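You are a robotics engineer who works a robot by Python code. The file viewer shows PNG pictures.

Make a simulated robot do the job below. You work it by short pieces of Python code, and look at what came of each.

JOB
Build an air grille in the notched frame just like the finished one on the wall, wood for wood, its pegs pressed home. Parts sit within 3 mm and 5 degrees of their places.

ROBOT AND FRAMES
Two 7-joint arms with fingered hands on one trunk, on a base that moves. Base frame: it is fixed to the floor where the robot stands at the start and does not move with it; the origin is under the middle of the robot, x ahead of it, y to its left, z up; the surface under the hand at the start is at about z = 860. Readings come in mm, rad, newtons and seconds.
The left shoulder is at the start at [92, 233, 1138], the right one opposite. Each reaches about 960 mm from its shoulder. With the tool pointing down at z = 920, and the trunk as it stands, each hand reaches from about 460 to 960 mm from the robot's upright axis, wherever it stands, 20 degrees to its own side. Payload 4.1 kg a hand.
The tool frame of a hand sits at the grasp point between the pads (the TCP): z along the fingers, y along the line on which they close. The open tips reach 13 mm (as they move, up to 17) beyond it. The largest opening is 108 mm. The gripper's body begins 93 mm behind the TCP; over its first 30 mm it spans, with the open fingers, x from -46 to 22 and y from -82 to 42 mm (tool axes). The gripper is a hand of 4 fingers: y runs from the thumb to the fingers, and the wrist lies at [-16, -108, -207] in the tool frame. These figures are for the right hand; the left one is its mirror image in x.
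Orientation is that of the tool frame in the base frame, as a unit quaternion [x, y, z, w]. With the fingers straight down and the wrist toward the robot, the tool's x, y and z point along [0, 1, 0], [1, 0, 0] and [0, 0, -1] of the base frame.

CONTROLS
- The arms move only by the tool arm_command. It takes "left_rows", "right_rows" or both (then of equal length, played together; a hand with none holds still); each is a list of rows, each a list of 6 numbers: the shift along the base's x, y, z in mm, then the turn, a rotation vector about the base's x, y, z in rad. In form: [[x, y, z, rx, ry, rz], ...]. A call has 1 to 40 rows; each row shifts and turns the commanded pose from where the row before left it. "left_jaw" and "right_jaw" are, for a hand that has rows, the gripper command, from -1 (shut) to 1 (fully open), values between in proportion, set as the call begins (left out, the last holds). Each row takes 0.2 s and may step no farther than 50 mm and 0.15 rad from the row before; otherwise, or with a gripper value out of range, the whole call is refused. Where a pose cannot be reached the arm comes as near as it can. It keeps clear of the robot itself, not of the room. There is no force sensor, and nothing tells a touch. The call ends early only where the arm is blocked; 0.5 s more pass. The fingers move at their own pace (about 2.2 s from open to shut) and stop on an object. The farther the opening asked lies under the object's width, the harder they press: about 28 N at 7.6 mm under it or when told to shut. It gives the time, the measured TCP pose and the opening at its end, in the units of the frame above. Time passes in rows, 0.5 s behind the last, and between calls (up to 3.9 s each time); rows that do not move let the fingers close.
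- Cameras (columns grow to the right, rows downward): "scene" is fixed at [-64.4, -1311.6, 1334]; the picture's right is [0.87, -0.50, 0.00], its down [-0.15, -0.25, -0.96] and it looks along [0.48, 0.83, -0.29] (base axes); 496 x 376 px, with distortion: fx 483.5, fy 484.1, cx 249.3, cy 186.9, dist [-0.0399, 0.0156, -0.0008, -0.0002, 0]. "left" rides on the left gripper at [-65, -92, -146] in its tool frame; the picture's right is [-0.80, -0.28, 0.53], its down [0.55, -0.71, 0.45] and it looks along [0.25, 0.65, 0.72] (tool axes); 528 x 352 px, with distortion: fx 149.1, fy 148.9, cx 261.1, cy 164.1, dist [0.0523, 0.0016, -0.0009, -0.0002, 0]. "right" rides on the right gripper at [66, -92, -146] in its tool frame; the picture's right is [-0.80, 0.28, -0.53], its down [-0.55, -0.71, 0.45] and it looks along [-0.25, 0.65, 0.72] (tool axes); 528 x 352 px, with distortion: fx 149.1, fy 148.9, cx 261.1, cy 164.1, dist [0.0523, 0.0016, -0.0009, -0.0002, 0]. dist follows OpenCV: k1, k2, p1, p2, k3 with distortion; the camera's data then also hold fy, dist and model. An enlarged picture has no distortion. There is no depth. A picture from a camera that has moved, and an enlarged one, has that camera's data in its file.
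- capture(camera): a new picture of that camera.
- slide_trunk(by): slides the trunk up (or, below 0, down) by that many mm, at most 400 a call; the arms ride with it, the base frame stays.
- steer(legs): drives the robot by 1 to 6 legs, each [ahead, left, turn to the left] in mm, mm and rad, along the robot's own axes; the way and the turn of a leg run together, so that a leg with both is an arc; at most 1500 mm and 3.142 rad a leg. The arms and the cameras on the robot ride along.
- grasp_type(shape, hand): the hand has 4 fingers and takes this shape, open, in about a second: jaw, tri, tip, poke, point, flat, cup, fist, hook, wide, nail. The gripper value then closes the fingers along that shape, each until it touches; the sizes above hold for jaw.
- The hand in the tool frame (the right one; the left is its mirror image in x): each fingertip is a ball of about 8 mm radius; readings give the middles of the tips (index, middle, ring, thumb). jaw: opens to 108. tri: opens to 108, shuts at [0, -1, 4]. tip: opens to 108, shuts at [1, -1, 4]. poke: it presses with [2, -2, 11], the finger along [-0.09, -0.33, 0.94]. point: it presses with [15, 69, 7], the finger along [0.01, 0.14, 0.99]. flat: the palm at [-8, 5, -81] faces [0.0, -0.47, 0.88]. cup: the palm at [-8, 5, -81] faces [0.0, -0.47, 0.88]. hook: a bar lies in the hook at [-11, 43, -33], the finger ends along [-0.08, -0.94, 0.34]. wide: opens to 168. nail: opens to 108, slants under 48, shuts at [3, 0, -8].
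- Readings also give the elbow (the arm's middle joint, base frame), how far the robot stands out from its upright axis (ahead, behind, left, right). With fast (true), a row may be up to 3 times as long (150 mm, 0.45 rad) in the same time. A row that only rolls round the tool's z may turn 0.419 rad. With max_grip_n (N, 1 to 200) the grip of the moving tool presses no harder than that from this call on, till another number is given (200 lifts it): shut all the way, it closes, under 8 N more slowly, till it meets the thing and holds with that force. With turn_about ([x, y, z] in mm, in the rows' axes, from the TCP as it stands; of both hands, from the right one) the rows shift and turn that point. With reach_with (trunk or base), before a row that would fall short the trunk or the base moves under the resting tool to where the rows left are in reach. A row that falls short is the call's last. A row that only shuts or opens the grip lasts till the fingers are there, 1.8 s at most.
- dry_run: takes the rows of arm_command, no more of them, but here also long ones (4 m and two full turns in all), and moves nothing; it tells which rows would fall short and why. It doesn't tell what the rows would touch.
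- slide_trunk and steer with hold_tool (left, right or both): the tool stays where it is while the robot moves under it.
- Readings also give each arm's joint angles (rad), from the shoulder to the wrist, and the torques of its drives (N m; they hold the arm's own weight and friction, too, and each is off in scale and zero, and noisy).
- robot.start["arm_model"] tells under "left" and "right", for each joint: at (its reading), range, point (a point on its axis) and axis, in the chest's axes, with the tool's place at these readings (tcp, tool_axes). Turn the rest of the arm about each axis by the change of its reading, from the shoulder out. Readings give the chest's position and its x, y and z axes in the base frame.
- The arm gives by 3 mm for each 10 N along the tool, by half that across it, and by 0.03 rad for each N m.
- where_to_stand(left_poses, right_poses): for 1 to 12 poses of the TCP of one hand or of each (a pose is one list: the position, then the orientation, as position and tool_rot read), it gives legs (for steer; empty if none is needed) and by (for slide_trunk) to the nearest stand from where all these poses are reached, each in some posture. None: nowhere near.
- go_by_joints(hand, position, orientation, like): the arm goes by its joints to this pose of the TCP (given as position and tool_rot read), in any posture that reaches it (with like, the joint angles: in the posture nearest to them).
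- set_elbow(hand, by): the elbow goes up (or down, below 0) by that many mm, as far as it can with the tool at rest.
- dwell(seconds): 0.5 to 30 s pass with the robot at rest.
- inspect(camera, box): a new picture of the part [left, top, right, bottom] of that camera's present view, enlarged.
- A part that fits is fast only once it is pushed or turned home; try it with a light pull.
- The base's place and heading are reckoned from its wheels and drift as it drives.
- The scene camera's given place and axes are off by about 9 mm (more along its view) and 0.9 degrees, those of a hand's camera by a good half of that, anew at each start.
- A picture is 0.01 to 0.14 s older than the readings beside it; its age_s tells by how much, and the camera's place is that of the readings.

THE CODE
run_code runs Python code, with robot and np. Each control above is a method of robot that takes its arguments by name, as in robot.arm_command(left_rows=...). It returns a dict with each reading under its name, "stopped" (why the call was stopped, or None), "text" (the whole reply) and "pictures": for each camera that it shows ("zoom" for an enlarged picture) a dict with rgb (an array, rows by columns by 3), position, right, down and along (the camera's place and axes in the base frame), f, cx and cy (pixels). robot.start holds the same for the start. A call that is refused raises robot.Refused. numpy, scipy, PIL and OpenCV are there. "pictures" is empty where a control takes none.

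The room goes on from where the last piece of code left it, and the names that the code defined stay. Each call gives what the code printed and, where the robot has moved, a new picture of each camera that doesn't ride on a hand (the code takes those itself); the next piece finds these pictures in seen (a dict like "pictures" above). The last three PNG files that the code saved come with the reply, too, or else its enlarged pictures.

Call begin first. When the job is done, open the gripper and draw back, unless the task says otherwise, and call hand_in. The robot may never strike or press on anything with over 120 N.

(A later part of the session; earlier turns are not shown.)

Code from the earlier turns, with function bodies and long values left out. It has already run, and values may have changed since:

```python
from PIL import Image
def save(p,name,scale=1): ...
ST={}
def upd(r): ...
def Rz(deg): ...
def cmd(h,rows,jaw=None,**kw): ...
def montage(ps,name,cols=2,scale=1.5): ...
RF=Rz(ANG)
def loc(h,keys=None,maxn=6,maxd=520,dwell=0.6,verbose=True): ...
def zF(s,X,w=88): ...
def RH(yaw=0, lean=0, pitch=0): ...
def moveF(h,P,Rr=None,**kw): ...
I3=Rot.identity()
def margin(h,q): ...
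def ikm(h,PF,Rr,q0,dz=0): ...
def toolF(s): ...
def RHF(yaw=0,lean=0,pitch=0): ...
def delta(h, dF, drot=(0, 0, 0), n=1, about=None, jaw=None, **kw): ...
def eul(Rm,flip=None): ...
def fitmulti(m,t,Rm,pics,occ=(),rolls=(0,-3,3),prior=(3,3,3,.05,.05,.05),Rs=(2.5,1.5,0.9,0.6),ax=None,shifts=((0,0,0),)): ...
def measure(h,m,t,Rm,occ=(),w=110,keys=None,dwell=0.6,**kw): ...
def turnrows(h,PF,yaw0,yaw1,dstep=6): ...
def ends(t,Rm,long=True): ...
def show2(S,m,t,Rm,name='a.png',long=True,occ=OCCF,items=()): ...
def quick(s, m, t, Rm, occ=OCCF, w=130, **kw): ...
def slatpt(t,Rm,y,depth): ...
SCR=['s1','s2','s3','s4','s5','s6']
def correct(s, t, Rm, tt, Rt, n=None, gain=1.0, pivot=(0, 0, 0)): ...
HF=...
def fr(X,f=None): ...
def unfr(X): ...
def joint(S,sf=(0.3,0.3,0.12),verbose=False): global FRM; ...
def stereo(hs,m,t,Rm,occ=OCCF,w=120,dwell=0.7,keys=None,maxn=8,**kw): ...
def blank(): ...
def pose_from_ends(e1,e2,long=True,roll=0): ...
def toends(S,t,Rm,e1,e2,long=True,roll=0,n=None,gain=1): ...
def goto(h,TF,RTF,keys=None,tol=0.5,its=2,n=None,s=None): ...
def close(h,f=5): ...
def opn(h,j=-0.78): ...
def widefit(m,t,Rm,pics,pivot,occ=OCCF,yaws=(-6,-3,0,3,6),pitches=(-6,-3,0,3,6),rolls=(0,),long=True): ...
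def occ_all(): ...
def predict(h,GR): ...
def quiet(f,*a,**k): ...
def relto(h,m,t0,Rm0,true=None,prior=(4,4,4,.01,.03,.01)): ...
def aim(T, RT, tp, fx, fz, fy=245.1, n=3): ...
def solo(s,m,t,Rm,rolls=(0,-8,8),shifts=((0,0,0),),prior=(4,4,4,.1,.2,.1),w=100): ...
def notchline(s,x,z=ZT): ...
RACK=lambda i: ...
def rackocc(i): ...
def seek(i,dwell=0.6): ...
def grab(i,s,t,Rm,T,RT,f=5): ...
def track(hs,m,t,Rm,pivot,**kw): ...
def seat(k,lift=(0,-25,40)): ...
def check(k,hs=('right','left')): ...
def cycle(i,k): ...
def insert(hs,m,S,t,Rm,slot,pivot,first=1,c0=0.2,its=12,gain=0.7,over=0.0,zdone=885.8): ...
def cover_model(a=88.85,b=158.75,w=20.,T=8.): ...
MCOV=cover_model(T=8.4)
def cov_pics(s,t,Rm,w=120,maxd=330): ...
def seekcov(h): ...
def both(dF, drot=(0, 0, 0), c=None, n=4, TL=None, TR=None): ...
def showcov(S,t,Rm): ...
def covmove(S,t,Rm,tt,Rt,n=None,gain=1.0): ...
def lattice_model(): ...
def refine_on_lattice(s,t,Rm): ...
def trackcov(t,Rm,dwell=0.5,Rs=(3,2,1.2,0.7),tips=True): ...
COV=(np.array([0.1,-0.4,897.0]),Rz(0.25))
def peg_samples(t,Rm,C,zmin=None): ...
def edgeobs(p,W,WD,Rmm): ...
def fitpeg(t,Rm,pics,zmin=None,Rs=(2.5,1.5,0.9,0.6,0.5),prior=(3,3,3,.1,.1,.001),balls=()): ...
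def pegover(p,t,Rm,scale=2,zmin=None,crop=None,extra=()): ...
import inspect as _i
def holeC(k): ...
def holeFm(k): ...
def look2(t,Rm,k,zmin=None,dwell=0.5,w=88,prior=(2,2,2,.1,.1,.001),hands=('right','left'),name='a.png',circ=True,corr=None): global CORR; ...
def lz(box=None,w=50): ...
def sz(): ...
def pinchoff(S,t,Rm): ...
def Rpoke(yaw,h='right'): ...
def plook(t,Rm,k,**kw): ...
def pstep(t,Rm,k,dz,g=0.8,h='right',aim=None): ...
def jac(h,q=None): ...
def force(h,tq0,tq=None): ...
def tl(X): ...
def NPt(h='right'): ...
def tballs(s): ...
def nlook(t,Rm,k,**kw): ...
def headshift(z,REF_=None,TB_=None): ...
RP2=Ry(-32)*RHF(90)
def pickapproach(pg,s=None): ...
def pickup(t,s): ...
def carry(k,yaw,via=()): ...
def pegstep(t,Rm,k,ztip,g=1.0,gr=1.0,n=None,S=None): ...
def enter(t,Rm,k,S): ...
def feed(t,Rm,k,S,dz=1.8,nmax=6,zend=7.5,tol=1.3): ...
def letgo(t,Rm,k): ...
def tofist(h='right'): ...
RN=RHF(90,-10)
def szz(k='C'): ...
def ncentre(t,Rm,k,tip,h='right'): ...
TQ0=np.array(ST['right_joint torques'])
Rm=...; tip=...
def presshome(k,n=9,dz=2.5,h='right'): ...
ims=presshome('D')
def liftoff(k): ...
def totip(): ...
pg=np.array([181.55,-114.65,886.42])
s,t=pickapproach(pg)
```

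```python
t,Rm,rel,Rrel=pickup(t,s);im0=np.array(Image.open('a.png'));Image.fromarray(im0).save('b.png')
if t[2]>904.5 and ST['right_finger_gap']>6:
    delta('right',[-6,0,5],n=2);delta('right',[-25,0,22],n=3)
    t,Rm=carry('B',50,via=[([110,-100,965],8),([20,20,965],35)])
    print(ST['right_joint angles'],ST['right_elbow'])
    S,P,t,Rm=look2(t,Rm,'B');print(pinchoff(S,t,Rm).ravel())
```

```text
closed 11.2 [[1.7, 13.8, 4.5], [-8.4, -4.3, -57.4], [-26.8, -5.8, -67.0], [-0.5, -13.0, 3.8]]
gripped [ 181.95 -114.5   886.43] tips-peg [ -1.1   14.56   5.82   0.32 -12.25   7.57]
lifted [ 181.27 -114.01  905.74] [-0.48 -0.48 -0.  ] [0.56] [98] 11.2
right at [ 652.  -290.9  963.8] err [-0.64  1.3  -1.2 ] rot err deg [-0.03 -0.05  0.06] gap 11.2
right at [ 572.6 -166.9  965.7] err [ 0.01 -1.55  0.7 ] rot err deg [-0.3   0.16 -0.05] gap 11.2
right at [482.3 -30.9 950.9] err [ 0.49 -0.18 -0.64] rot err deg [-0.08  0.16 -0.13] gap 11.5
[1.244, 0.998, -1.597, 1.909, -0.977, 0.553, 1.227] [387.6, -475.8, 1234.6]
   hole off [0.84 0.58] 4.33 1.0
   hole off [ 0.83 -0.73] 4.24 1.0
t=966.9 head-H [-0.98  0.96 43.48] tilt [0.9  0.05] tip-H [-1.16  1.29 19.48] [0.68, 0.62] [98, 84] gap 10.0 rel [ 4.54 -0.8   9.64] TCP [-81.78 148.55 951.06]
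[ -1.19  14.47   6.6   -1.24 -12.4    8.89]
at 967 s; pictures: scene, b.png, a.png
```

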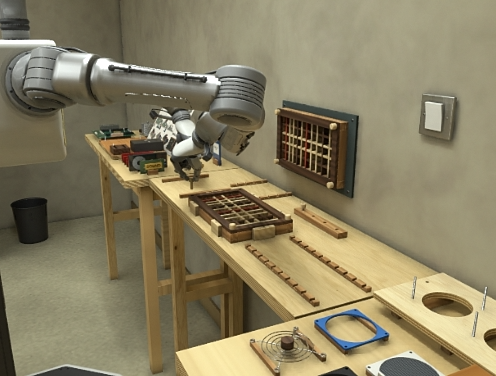

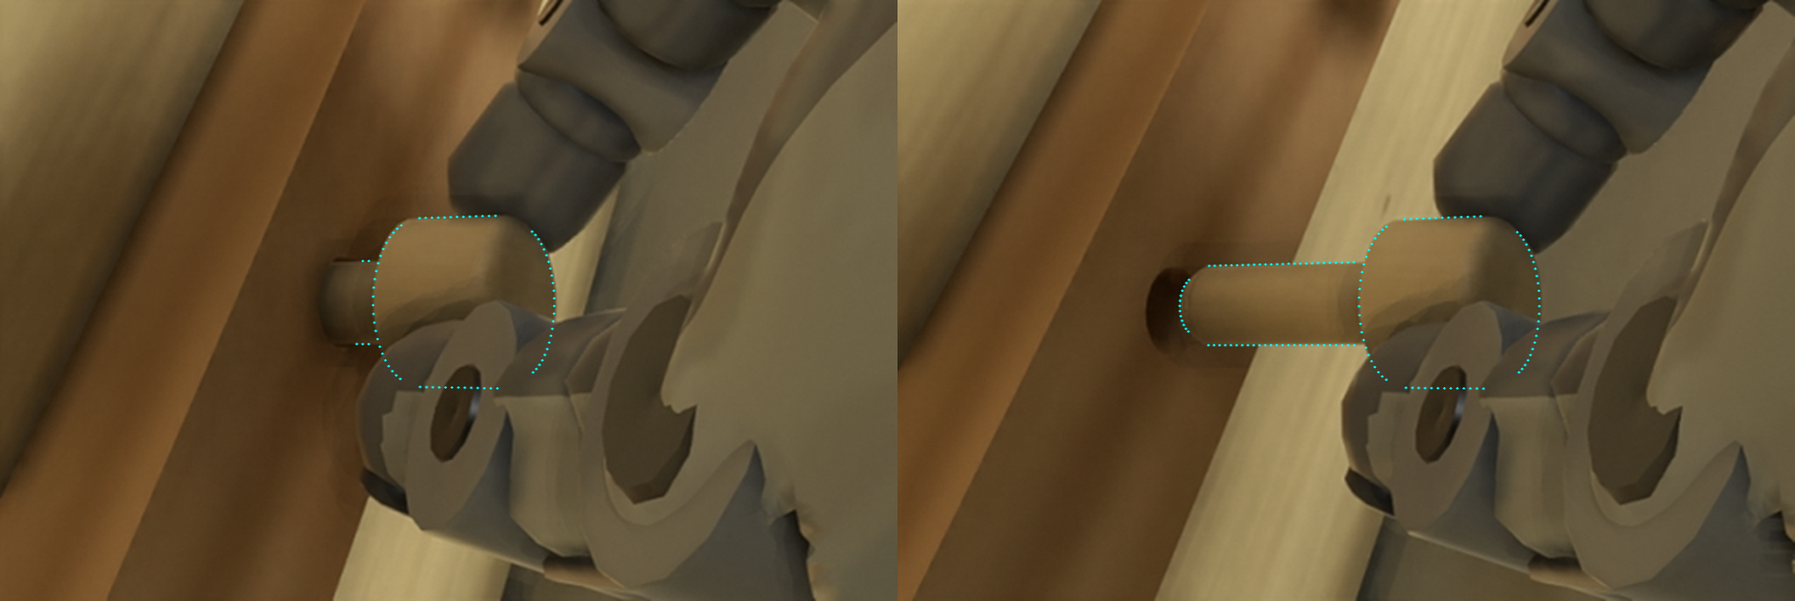

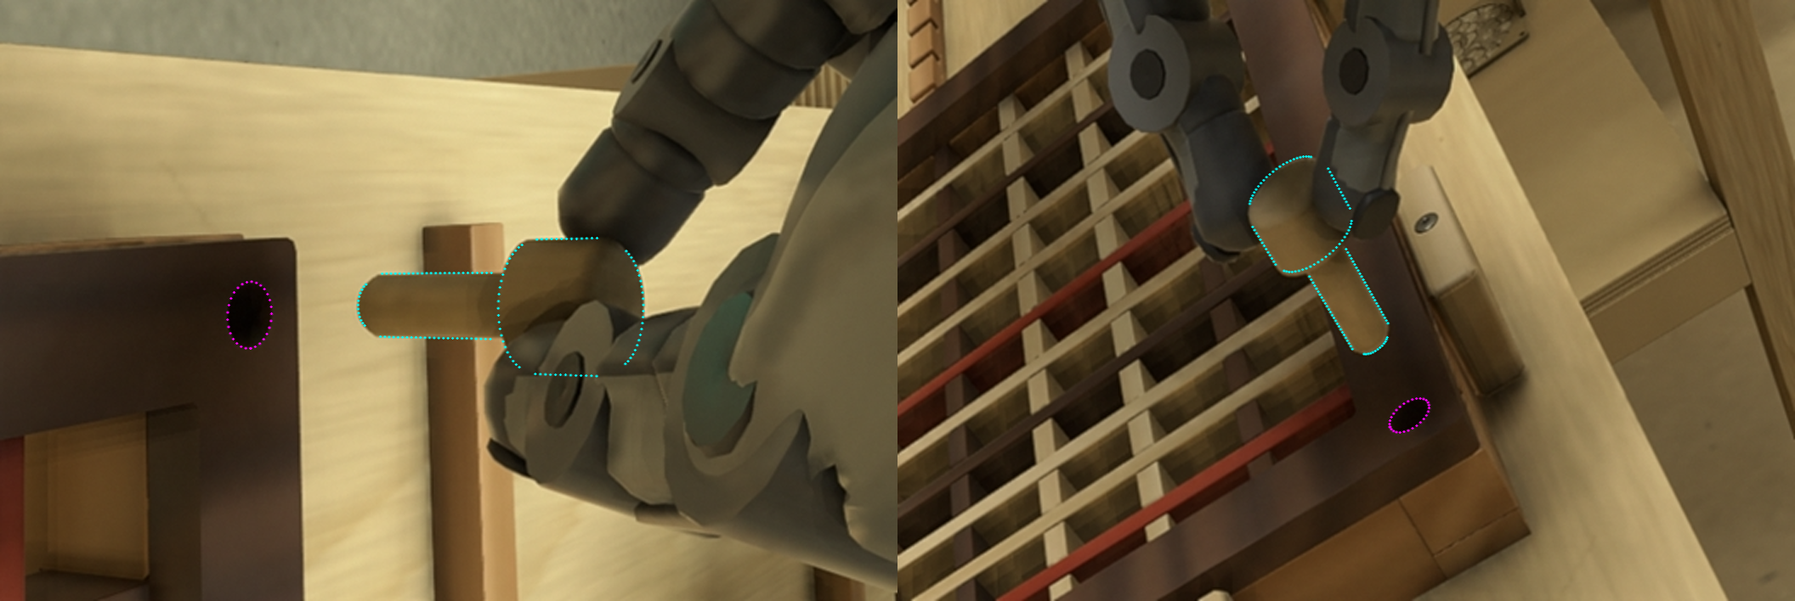

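```python
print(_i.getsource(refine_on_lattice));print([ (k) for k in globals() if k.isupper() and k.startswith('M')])
print(MCOV if len(str(MCOV))<1500 else str(MCOV)[:1500])
S2,tc,Rc=trackcov(COV[0].copy(),COV[1],tips=False)
for k in 'ABCD': print(k,Rc.apply(HF[k]*[1,1,0])+tc-holeFm(k))
pl=zF(S2[1],[-80,150,885],50);pr=zF(S2[0],[-85,145,890],70)
montage([pr,pl],'a.png',2,1.7)
```

```text
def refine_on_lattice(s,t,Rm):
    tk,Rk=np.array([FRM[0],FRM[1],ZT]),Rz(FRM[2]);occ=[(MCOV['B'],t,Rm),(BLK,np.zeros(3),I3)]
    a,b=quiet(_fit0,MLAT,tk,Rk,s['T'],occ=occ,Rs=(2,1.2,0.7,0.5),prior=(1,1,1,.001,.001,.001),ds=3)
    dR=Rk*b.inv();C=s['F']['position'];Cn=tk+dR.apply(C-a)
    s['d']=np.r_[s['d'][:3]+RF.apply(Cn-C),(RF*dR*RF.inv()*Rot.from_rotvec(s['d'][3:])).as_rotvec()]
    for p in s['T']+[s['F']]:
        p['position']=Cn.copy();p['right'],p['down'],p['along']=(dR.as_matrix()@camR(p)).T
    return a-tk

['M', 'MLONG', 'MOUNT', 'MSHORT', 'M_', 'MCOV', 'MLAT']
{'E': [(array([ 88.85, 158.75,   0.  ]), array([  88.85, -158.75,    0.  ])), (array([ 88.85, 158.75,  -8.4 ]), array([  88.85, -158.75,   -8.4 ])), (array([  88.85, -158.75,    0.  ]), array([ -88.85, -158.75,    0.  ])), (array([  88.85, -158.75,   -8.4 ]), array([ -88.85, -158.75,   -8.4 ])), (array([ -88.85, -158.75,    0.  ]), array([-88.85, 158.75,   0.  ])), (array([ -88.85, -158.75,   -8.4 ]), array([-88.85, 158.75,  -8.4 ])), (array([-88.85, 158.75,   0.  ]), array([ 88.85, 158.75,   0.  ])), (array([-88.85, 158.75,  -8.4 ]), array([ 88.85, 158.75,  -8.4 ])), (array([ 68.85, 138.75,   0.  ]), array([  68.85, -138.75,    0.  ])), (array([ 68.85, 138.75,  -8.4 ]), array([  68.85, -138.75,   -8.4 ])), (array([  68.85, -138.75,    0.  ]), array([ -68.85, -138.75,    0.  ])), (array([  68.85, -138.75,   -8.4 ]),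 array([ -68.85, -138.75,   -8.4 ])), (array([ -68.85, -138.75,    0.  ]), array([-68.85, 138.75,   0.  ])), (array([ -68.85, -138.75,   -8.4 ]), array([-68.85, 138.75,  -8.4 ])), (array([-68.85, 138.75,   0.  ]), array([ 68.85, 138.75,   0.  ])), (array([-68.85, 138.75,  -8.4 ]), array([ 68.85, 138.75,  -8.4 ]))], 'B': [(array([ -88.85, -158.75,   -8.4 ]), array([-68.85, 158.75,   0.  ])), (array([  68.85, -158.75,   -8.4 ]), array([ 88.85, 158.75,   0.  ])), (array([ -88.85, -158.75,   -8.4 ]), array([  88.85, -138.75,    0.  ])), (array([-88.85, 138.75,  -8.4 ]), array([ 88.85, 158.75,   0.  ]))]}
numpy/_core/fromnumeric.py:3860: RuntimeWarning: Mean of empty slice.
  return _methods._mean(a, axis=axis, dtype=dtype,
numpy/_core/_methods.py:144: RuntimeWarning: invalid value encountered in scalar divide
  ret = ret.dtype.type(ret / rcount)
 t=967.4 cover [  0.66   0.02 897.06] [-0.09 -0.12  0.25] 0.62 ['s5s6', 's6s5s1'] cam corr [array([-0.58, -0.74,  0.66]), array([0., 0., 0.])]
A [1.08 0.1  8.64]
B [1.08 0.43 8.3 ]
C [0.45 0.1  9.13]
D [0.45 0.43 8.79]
at 967 s; pictures: scene, a.png
```

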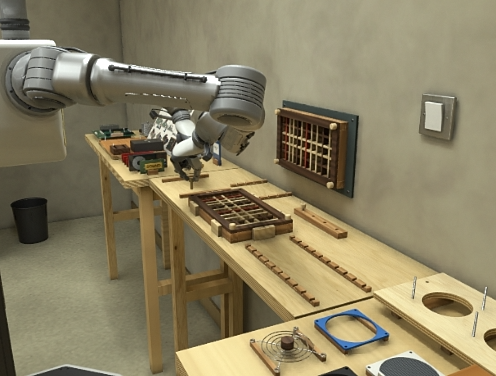

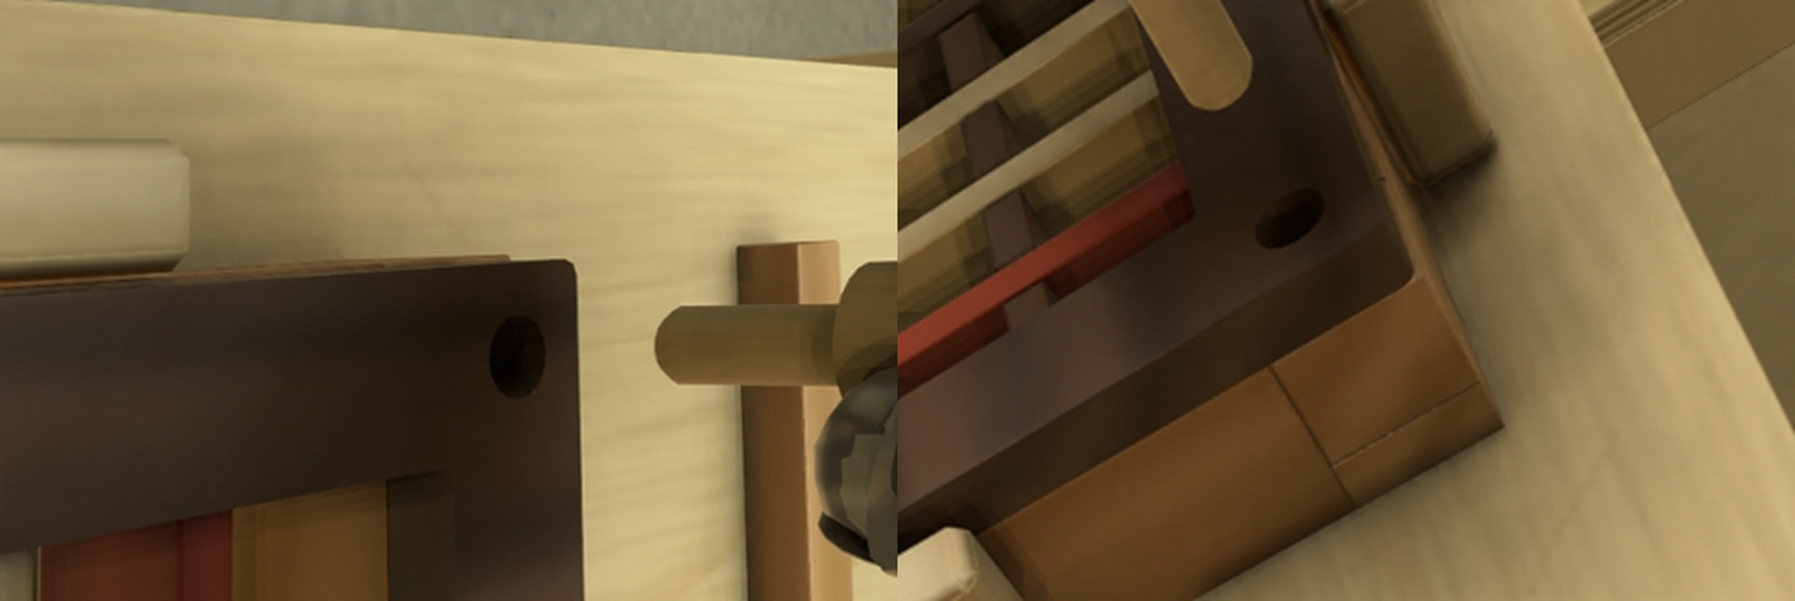

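```python
S,P,t,Rm=look2(t,Rm,'B');print(pinchoff(S,t,Rm).ravel())
S,t,Rm=enter(t,Rm,'B',S)
```

```text
hole off [0.84 0.59] 4.33 1.0
   hole off [ 0.84 -0.49] 4.26 0.99
t=968.0 head-H [-0.97  1.64 43.06] tilt [0.58 0.18] tip-H [-1.14  1.82 19.06] [0.68, 0.65] [99, 100] gap 10.0 rel [ 4.32 -0.39 10.25] TCP [-81.79 148.58 951.04]
[ -1.73  14.04   7.06  -1.79 -12.84   9.24]
   hole off [0.86 0.44] 4.33 1.0
   hole off [ 0.86 -0.74] 4.28 0.99
t=969.6 head-H [ 0.28 -0.67 34.25] tilt [-1.58  0.85] tip-H [ 0.23 -1.4  10.26] [0.61, 0.75] [100, 104] gap 10.0 rel [ 4.26 -0.48  9.99] TCP [-80.64 146.43 941.98]
t=971.0 head-H [-0.41 -0.3  26.98] tilt [ 0.97 -0.49] tip-H [-0.4   0.14  2.98] [0.68, 0.74] [99, 81] gap 10.0 rel [ 4.63 -1.05  9.2 ] TCP [-81.27 147.57 934.22]
t=972.4 head-H [-0.9  -0.02 22.32] tilt [ 2.44 -1.19] tip-H [-0.88  1.08 -1.66] [0.67, 0.78] [82, 89] gap 10.0 rel [ 4.08 -0.32 10.29] TCP [-81.84 146.57 930.19]
[ -1.7   14.16   6.83  -1.69 -12.69   9.37]
at 972 s; pictures: scene, a.png
```

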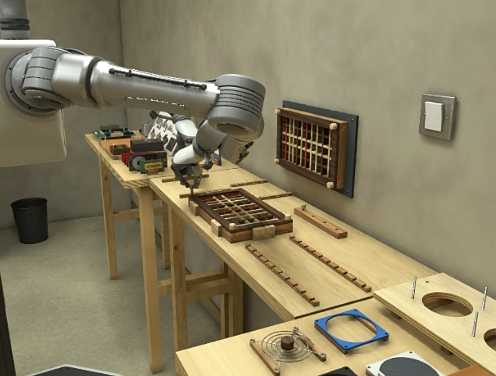

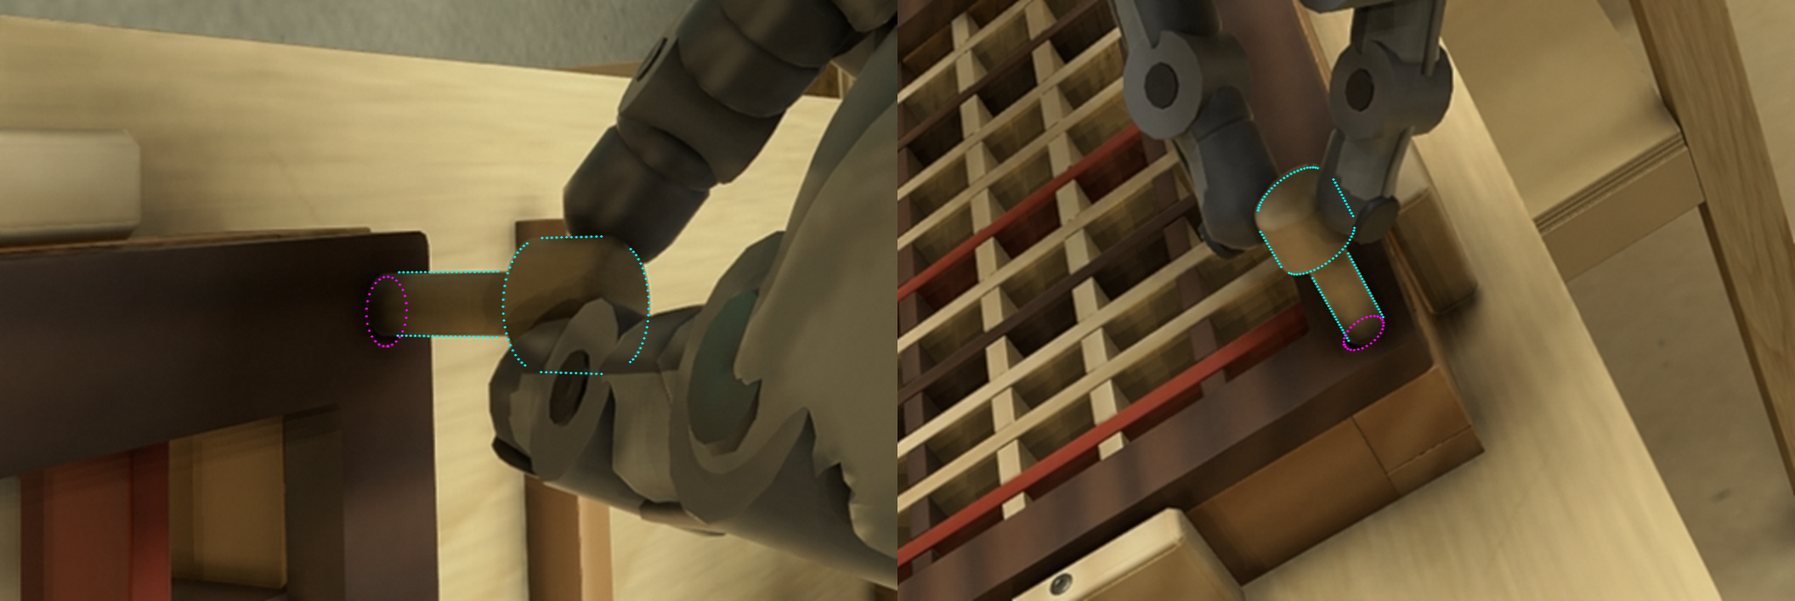

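```python
def feed(t,Rm,k,S,dz=1.8,nmax=6,zend=7.5,tol=1.3,aim=(0,0),gy=0.4,xt=1.6):
    H=holeC(k);T,RT=toolF(S[0]);d0=T[2]-t[2];x0=pinchoff(S,t,Rm).mean(0)[0]
    for i in range(nmax):
        z0=t[2];d=min(dz,t[2]-H[2]-zend)
        if d<0.7: break
        e=np.r_[np.clip(((H-t)[:2]+aim)*[0.4,gy],-.4,.4),-d];delta('right',e,n=2)
        S,P,t,Rm=look2(t+e,Rm,k,circ=False,zmin=897.8,w=70,dwell=0.5,prior=(1.5,1.5,1.5,.03,.05,.001));po=pinchoff(S,t,Rm);T,RT=toolF(S[0]);slip=d0-(T[2]-t[2])
        tilt=np.degrees(np.arccos(Rm.apply([0,0,1])[2]));print('     pinch',po.ravel(),'slip',round(slip,2),'tilt',round(tilt,1))
        if abs(po.mean(0)[0])>xt or slip>tol or tilt>5: print('stop');break
    return S,t,Rm
S,t,Rm=feed(t,Rz(50),'B',S,dz=1.7,nmax=2,aim=(-0.5,0),gy=0.25,xt=2.3,tol=1.6)
```

```text
t=973.8 head-H [-0.26  0.01 20.17] tilt [ 1.62 -0.57] tip-H [-0.33  0.7  -3.82] [0.69, 0.76] [76, 83] gap 10.0 rel [ 4.13 -0.23 10.32] TCP [-81.11 146.54 928.1 ]
     pinch [ -1.77  14.01   7.    -1.83 -12.86   9.28] slip -0.06 tilt 1.7
t=975.2 head-H [ 0.66  0.74 18.16] tilt [ 2.41 -0.92] tip-H [ 0.59  1.79 -5.82] [0.68, 0.73] [70, 76] gap 10.0 rel [ 3.96 -0.09 10.52] TCP [-80.24 147.01 926.17]
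     pinch [ -1.94  13.94   6.95  -1.95 -12.9    9.52] slip -0.13 tilt 2.5
at 975 s; pictures: scene, a.png
```

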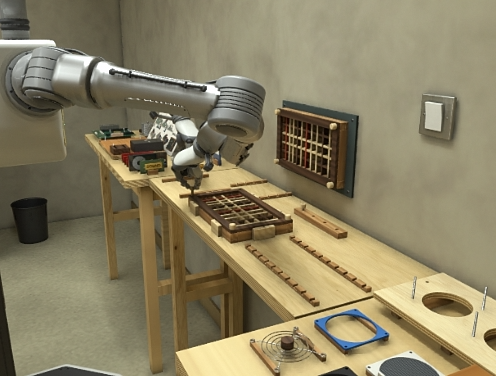

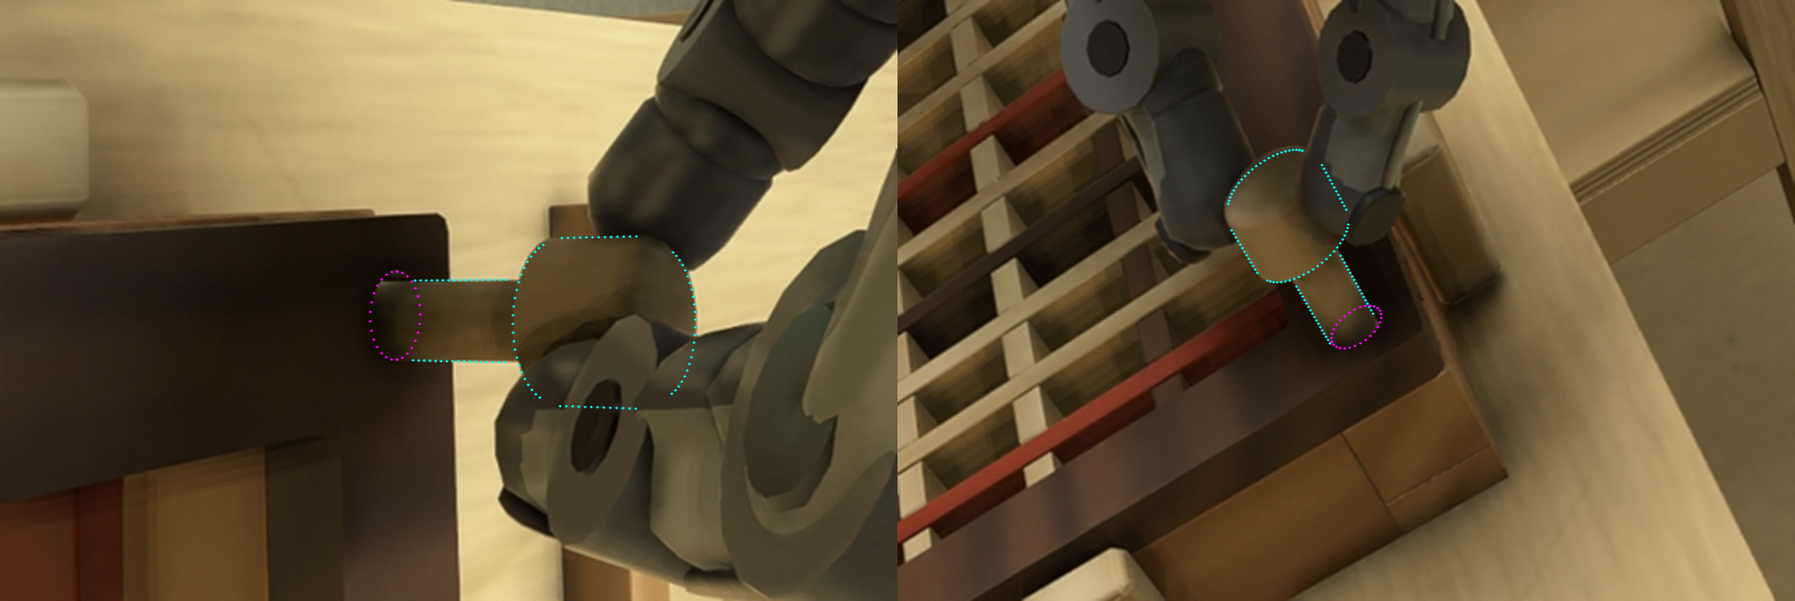

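```python
delta('right',[-1.2,-0.4,-0.9],n=2)
S,P,t,Rm=look2(t+[-1.2,-.4,-.9],Rz(50),'B',circ=False,zmin=897.8,w=70,prior=(1.5,1.5,1.5,.02,.05,.001));print(pinchoff(S,t,Rm).ravel())
H=holeC('B');delta('right',[np.clip((-0.9-(t-H)[0])*0.5,-.5,.5),0,-max(0.3,t[2]-H[2]-15.9)],n=2)
S,P,t,Rm=look2(t+[0,0,-1],Rz(50),'B',circ=False,zmin=897.8,w=70,prior=(1.5,1.5,1.5,.02,.05,.001),name='b.png');print(pinchoff(S,t,Rm).ravel())
S,t,Rm=letgo(t,Rm,'B');tpeg,Rpeg=t.copy(),Rm
```

```text
t=976.6 head-H [-0.82  0.09 17.4 ] tilt [ 2.6 -1.4] tip-H [-0.75  1.28 -6.57] [0.68, 0.76] [67, 74] gap 10.0 rel [ 3.92 -0.04 10.58] TCP [-81.72 146.27 925.44]
[ -1.95  13.89   7.02  -1.93 -12.95   9.56]
t=978.0 head-H [-0.82  0.44 16.63] tilt [ 1.15 -0.68] tip-H [-0.77  0.98 -7.36] [0.65, 0.74] [66, 70] gap 9.9 rel [ 4.1  -0.23 10.19] TCP [-81.64 147.02 924.43]
[ -1.73  13.96   6.97  -1.78 -12.93   9.04]
  opened 20.4 [[-0.3, 18.5, 4.4], [-9.6, -3.8, -50.4], [-27.7, -8.5, -59.9], [-1.3, -20.1, 4.0]]
t=982.3 head-H [-0.58  0.15 16.92] tilt [-0.52  0.33] tip-H [-0.72 -0.07 -7.08] [0.61, 0.68] [102, 103] gap 20.4 rel [24.49 -0.89 44.76] TCP [-82.56 146.01 964.84]
at 982 s; pictures: scene, b.png, a.png
```

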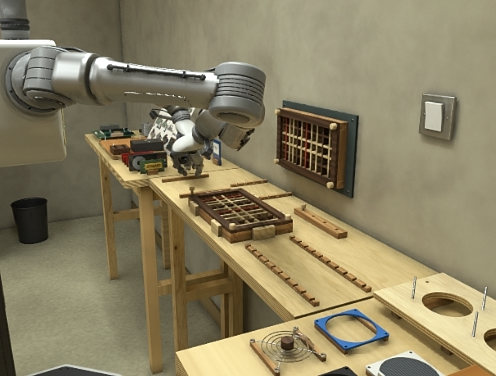

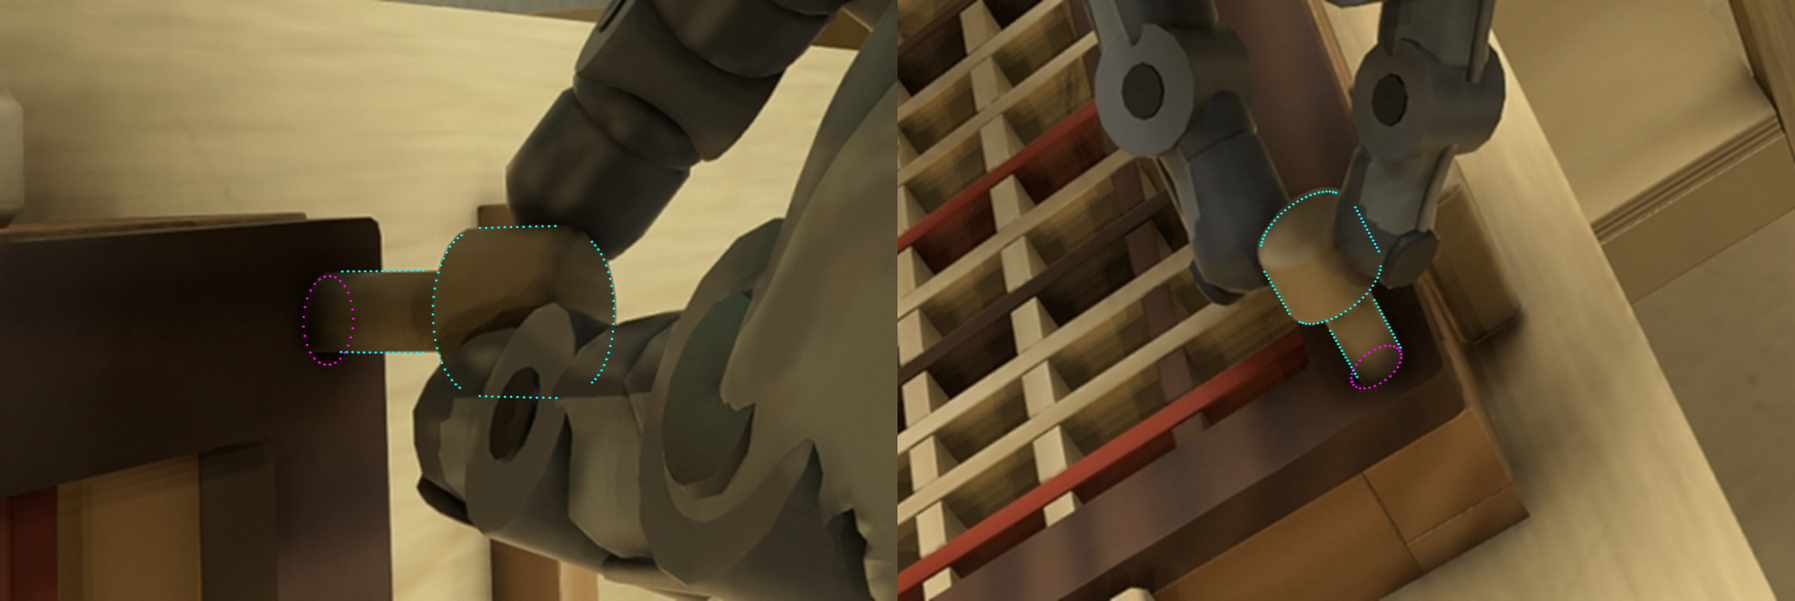

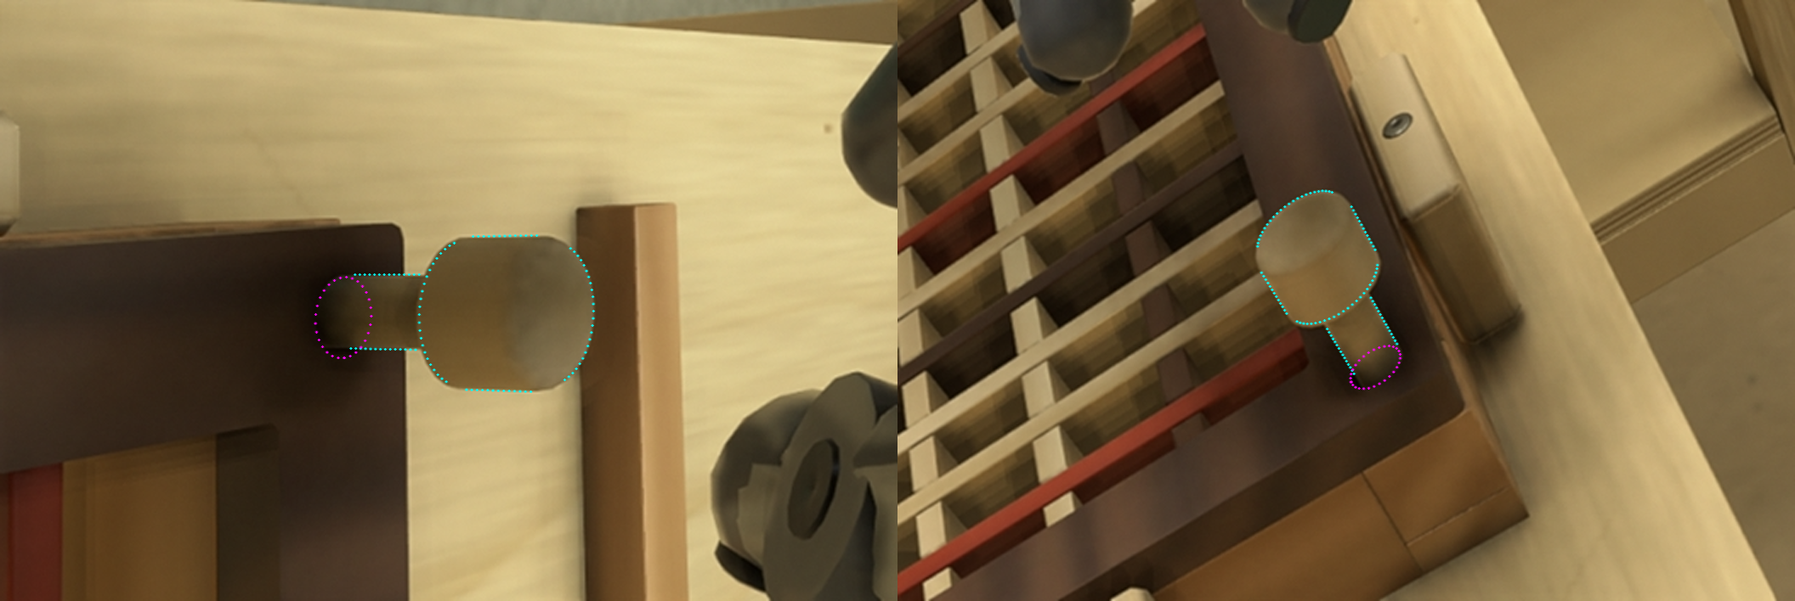

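```python
def nailto(k,tpeg,Rpeg,yaw):
    global RN,TQ0
    delta('right',[0,0,15],n=1);tofist()
    RN=RHF(yaw,-10);top=tpeg+Rpeg.apply([0,0,12])
    if moveF('right',top+[0,0,35]-RN.apply(NPt()),RF*RN,step=15,rstep=0.1) is None: return
    print(ST['right_joint angles'],ST['right_elbow'])
    s=goto('right',top+[0,0,12]-CORR[0]-RN.apply(NPt()),RN,keys=SCR,its=1)
    s=goto('right',top+[0,0,4]-CORR[0]-RN.apply(NPt()),RN,keys=SCR,its=1,s=s)
    TQ0=np.array(ST['right_joint torques'])
    S,P,t,Rm,tip=nlook(tpeg,Rpeg,k)
    t,Rm,tip=ncentre(t,Rm,k,tip);TQ0=np.array(ST['right_joint torques'])
    save(szz(k),'b.png',1.5)
    return t,Rm,tip
for k in 'BA':
  for yaw in(70,90,110,130):
    q,e,el=ikm('right',holeC(k)+[7,-14,20],RH(yaw,-10),np.array(ST['right_joint angles']));print(k,yaw,q.round(2),round(e,2),el[3],el[-2],round(margin('right',q),2))
blank()
```

```text
B 70 [ 1.77  0.78 -2.25  2.19  0.55 -0.4   1.26] 0.01 [ -95.07 -188.53 1370.72] [ -81.25   61.98 1139.57] 0.31
B 90 [ 1.81  0.73 -2.28  1.85 -0.81  0.21  2.35] 0.02 [ -91.5  -165.01 1380.13] [ -56.12   63.31 1139.58] 0.28
B 110 [ 1.43  0.82 -1.71  1.72 -1.21  0.76  2.25] 0.01 [ -95.37 -227.51 1266.43] [ -32.94   73.14 1139.58] 0.76
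B 130 [ 1.38  0.77 -1.63  1.64 -1.14  0.96  1.87] 0.0 [ -91.4  -215.06 1245.98] [ -14.51   90.32 1139.58] 0.87
A 70 [ 1.65  0.7  -2.1   1.37 -0.77  0.46  2.48] 0.02 [ -80.29 -167.82 1323.02] [  76.44   62.69 1139.58] 0.47
A 90 [ 1.46  0.7  -1.76  1.24 -0.93  0.78  2.15] 0.01 [ -81.57 -186.13 1261.3 ] [ 101.59   64.   1139.58] 0.8
A 110 [ 1.37  0.65 -1.59  1.11 -0.98  1.04  1.8 ] 0.0 [ -80.59 -173.05 1227.2 ] [ 124.79   73.84 1139.58] 0.97
A 130 [ 1.38  0.57 -1.6   0.99 -0.94  1.23  1.44] 0.01 [ -75.66 -145.72 1222.99] [ 143.23   91.02 1139.58] 0.78
at 982 s; pictures: a.png
```

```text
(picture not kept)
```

```python
t,Rm,tip=nailto('B',tpeg,Rpeg,115)
ims=[]
for d in ([0,0,-3],[0,0,-1.8],[0,0,-1.8],[0,0,-1.8]):
    delta('right',d,n=2);S,P,t,Rm,tip=nlook(t,Rm,'B');ims.append(szz('B'))
    if force('right',TQ0)[1]>7: break
montage(ims,'b.png',2,1.3)
```

```text
[[8.5, 15.7, -11.3], [-10.5, -7.0, -62.1], [-26.5, -10.9, -66.7], [6.2, 15.4, -23.0]]
right at [496.7 -40.3 960.9] err [0.59 0.09 1.45] rot err deg [-0.25 -0.09  0.2 ] gap 0.0
[1.646, 0.813, -1.902, 1.747, -0.939, 0.702, 2.044] [439.5, -382.9, 1339.0]
  goto right [-66.37 140.03 936.66] err [-0.88  0.09  0.19] [-0.05 -0.06 -0.06] s5s6s1 elbow z 1319.4
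  goto right [-65.86 139.37 928.01] err [-0.36 -0.57 -0.47] [-0.08 -0.09 -0.07] s5s6s1 elbow z 1315.4
t=993.9 head-H [-0.61 -0.14 16.21] tilt [-1.96  0.47] tip-H [-0.81 -0.95 -7.78] [0.6, 0.45] [53, 83] gap 0.0 rel [ 9.3  16.06 12.19] TCP [-65.84 139.37 928.04]
     nail-H [-0.85 -0.29 32.45] nail-top [-0.34 -0.57  4.25] tool [8.9, 14.7, -11.1] F (array([-0.04,  0.09, -0.05]), np.float64(0.07718122577724054))
t=995.3 head-H [-0.59 -0.12 16.14] tilt [-1.63  0.53] tip-H [-0.81 -0.8  -7.85] [0.6, 0.43] [51, 78] gap 0.0 rel [ 9.67 15.87 10.54] TCP [-65.43 139.42 926.3 ]
     nail-H [-0.43 -0.24 30.73] nail-top [ 0.04 -0.46  2.59] tool [8.9, 14.7, -11.1] F (array([ 0.06,  0.05, -0.06]), np.float64(-0.029397100351468104))
t=996.7 head-H [-0.58 -0.11 16.23] tilt [-1.98  0.48] tip-H [-0.78 -0.94 -7.76] [0.62, 0.41] [49, 73] gap 0.0 rel [10.2  15.47  7.43] TCP [-64.87 139.55 923.27]
     nail-H [ 0.12 -0.1  27.68] nail-top [ 0.61 -0.41 -0.54] tool [8.9, 14.7, -11.1] F (array([-0.07,  0.17, -0.29]), np.float64(-0.038752063322732316))
t=998.1 head-H [-0.08  0.02 15.96] tilt [-1.3   1.41] tip-H [-0.67 -0.52 -8.02] [0.61, 0.41] [47, 70] gap 0.0 rel [10.2  14.88  6.44] TCP [-64.56 140.03 921.92]
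     nail-H [ 0.45  0.38 26.34] nail-top [ 0.23  0.09 -1.62] tool [8.9, 14.7, -11.1] F (array([-0.18, -0.14,  1.97]), np.float64(1.8925961133694138))
t=999.5 head-H [-0.65  0.48 15.3 ] tilt [-5.18  0.56] tip-H [-0.89 -1.68 -8.6 ] [0.62, 0.4] [49, 65] gap 0.0 rel [10.32 14.47  6.42] TCP [-65.17 140.9  921.14]
     nail-H [-0.17  1.25 25.58] nail-top [ 0.37 -0.32 -1.66] tool [8.9, 14.7, -11.1] F (array([-0.32,  0.38,  3.15]), np.float64(3.780893678517028))
t=1000.9 head-H [-0.42 -0.02 14.04] tilt [-4.44  1.19] tip-H [-0.92 -1.88 -9.88] [0.59, 0.39] [46, 58] gap 0.0 rel [10.37 14.77  6.41] TCP [-64.74 140.13 919.85]
     nail-H [ 0.27  0.48 24.36] nail-top [ 0.44 -0.43 -1.63] tool [8.9, 14.7, -11.1] F (array([-0.51,  0.35,  4.36]), np.float64(5.045422586342275))
at 1001 s; pictures: scene, a.png, b.png
```

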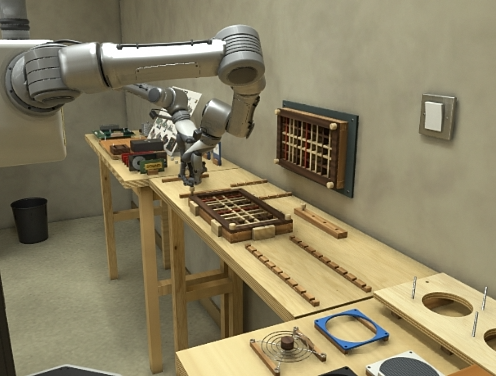

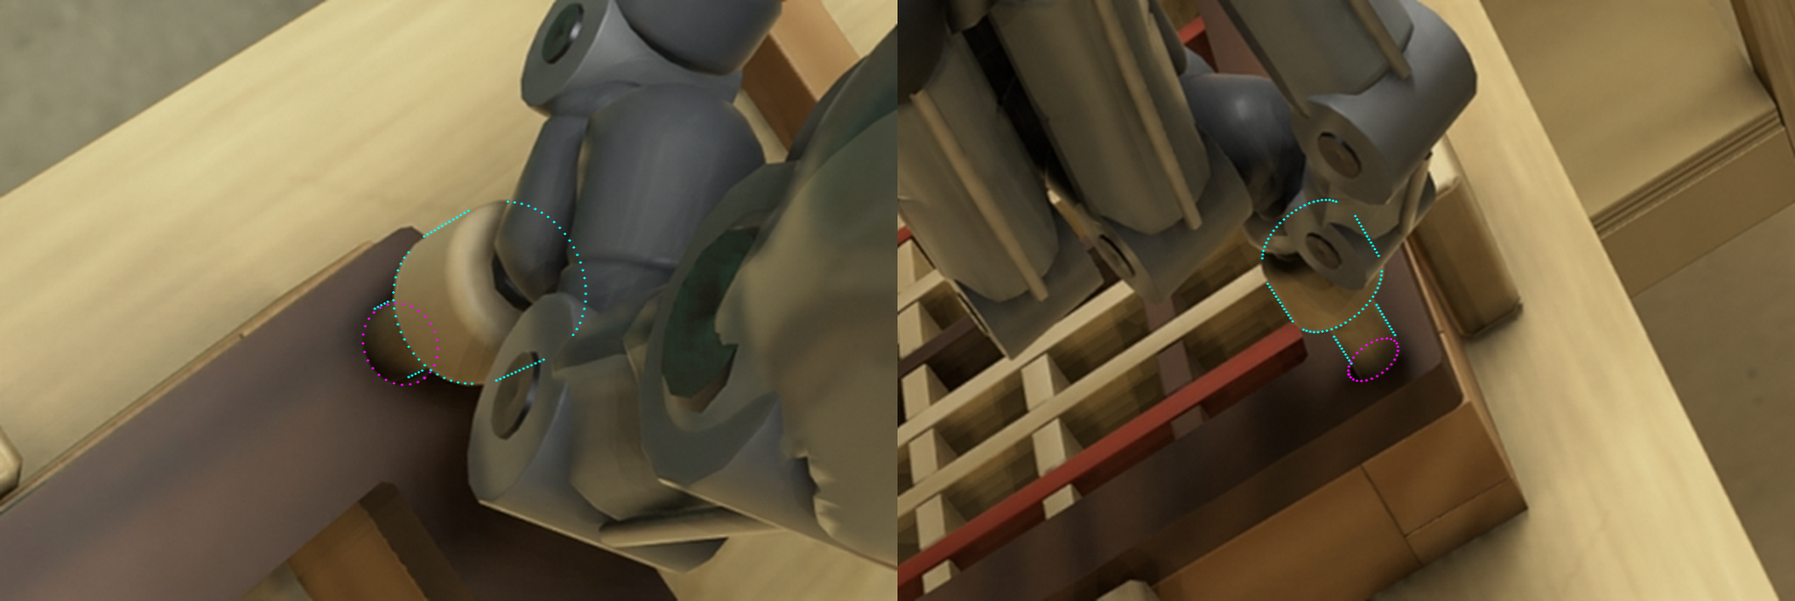

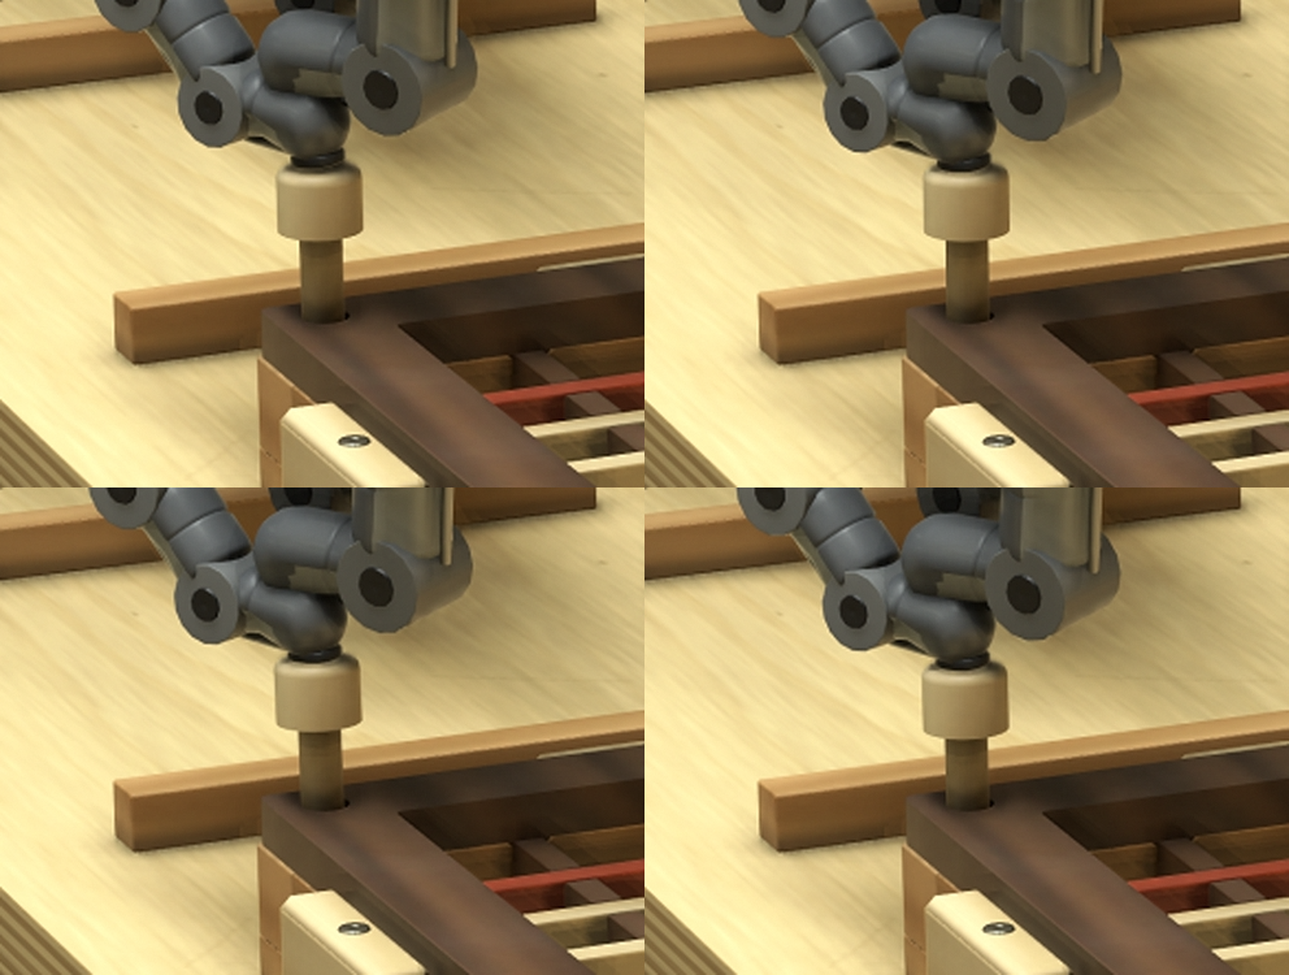

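```python
delta('right',[-0.4,-0.4,-0.5],n=1)
ims=presshome('B',n=6)
montage(ims[-6:],'b.png',3,1.1)
```

```text
0 F [-0.1  0.2  4.3] 4.6 nail-H [-0.24  0.52 21.36] head proud ~ 10.4 [8.9, 14.7, -11.1]
1 F [-0.5  0.5  4.1] 5.0 nail-H [-0.28  0.83 19.65] head proud ~ 8.6 [8.8, 15.6, -11.9]
2 F [-0.6  0.8  7.4] 8.7 nail-H [-0.83  1.66 17.94] head proud ~ 6.9 [8.8, 15.6, -11.9]
3 F [-0.  -0.6  9.3] 8.6 nail-H [ 0.67 -0.69 18.  ] head proud ~ 7.0 [8.2, 12.7, -13.6]
4 F [-0.8 -0.8 12.3] 11.8 nail-H [ 1.21  0.37 18.02] head proud ~ 7.0 [7.5, 12.5, -14.5]
5 F [ 0.3 -0.5 11.2] 10.5 nail-H [ 0.96 -0.31 14.45] head proud ~ 3.5 [7.5, 12.5, -14.5]
at 1010 s; pictures: scene, b.png
```

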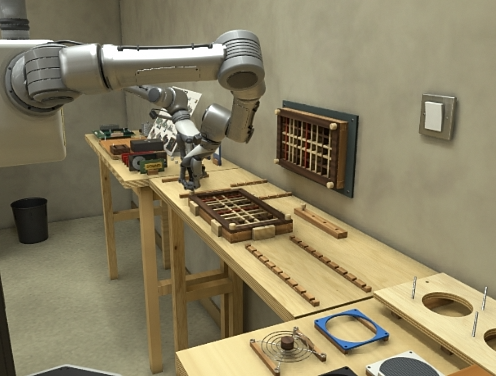

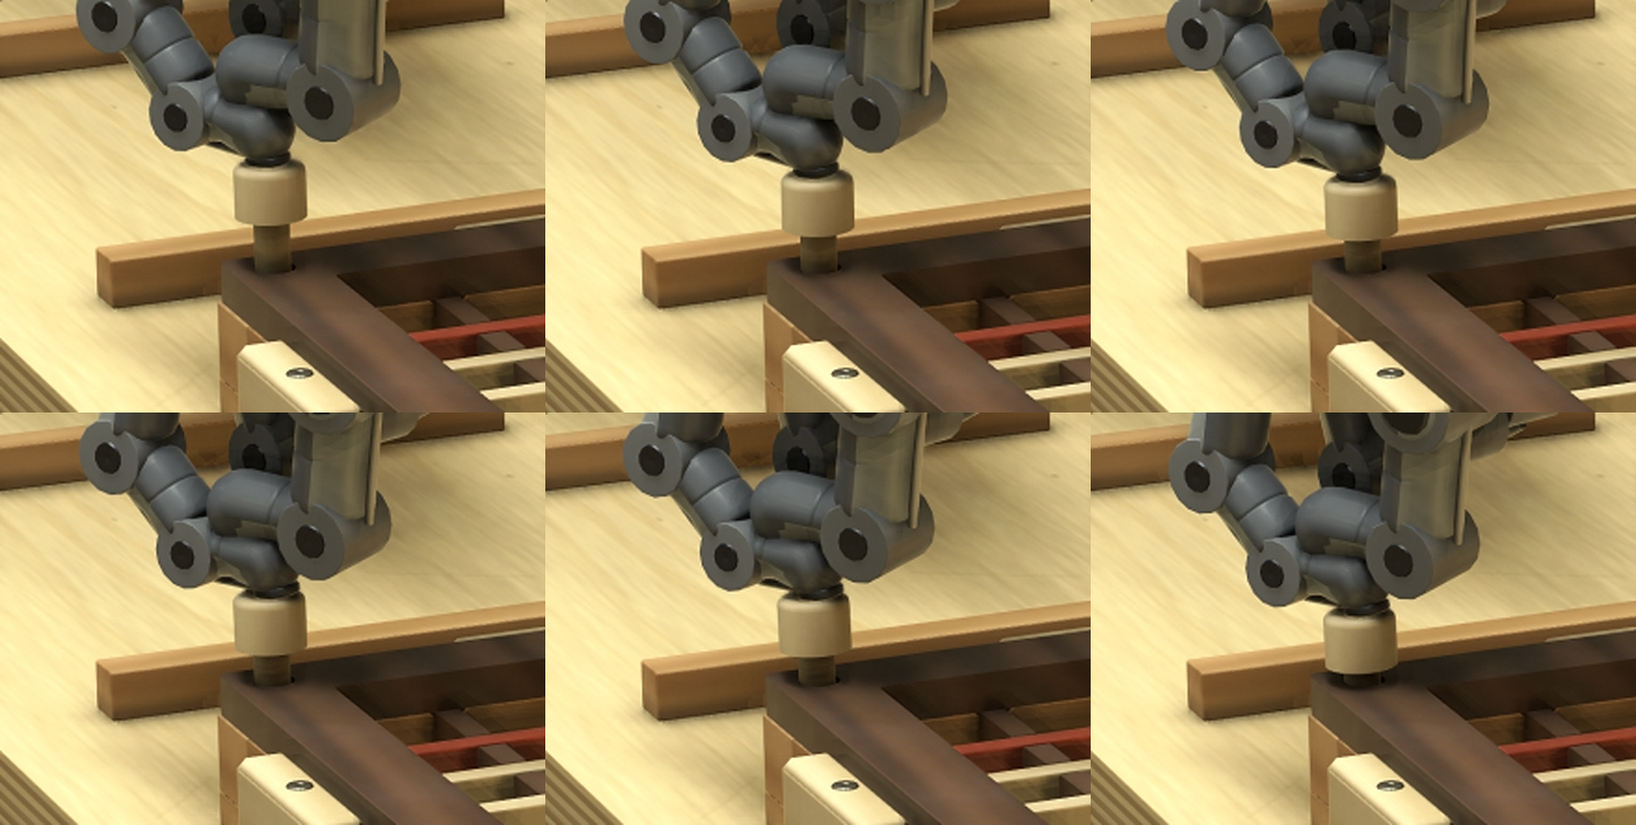

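```python
delta('right',[-0.6,0.8,-1.0],n=1)
ims=presshome('B',n=4)
montage(ims[-6:],'b.png',2,1.3)
```

```text
0 F [-0.7 -1.2 11. ] 9.8 nail-H [ 1.08 -0.95 12.33] head proud ~ 1.3 [8.1, 11.6, -14.1]
1 F [-0.1  0.2  5.5] 5.7 nail-H [ 1.59 -2.32  8.1 ] head proud ~ -2.9 [8.2, 9.2, -15.7]
2 F [-0.7  1.8  6.9] 9.5 nail-H [ 2.07 -3.74 11.09] head proud ~ 0.1 [7.8, 7.5, -18.8]
3 F [-2.3  2.9  9.7] 14.3 nail-H [ 2.21 -3.97 11.17] head proud ~ 0.2 [7.8, 6.2, -20.4]
at 1016 s; pictures: scene, b.png
```

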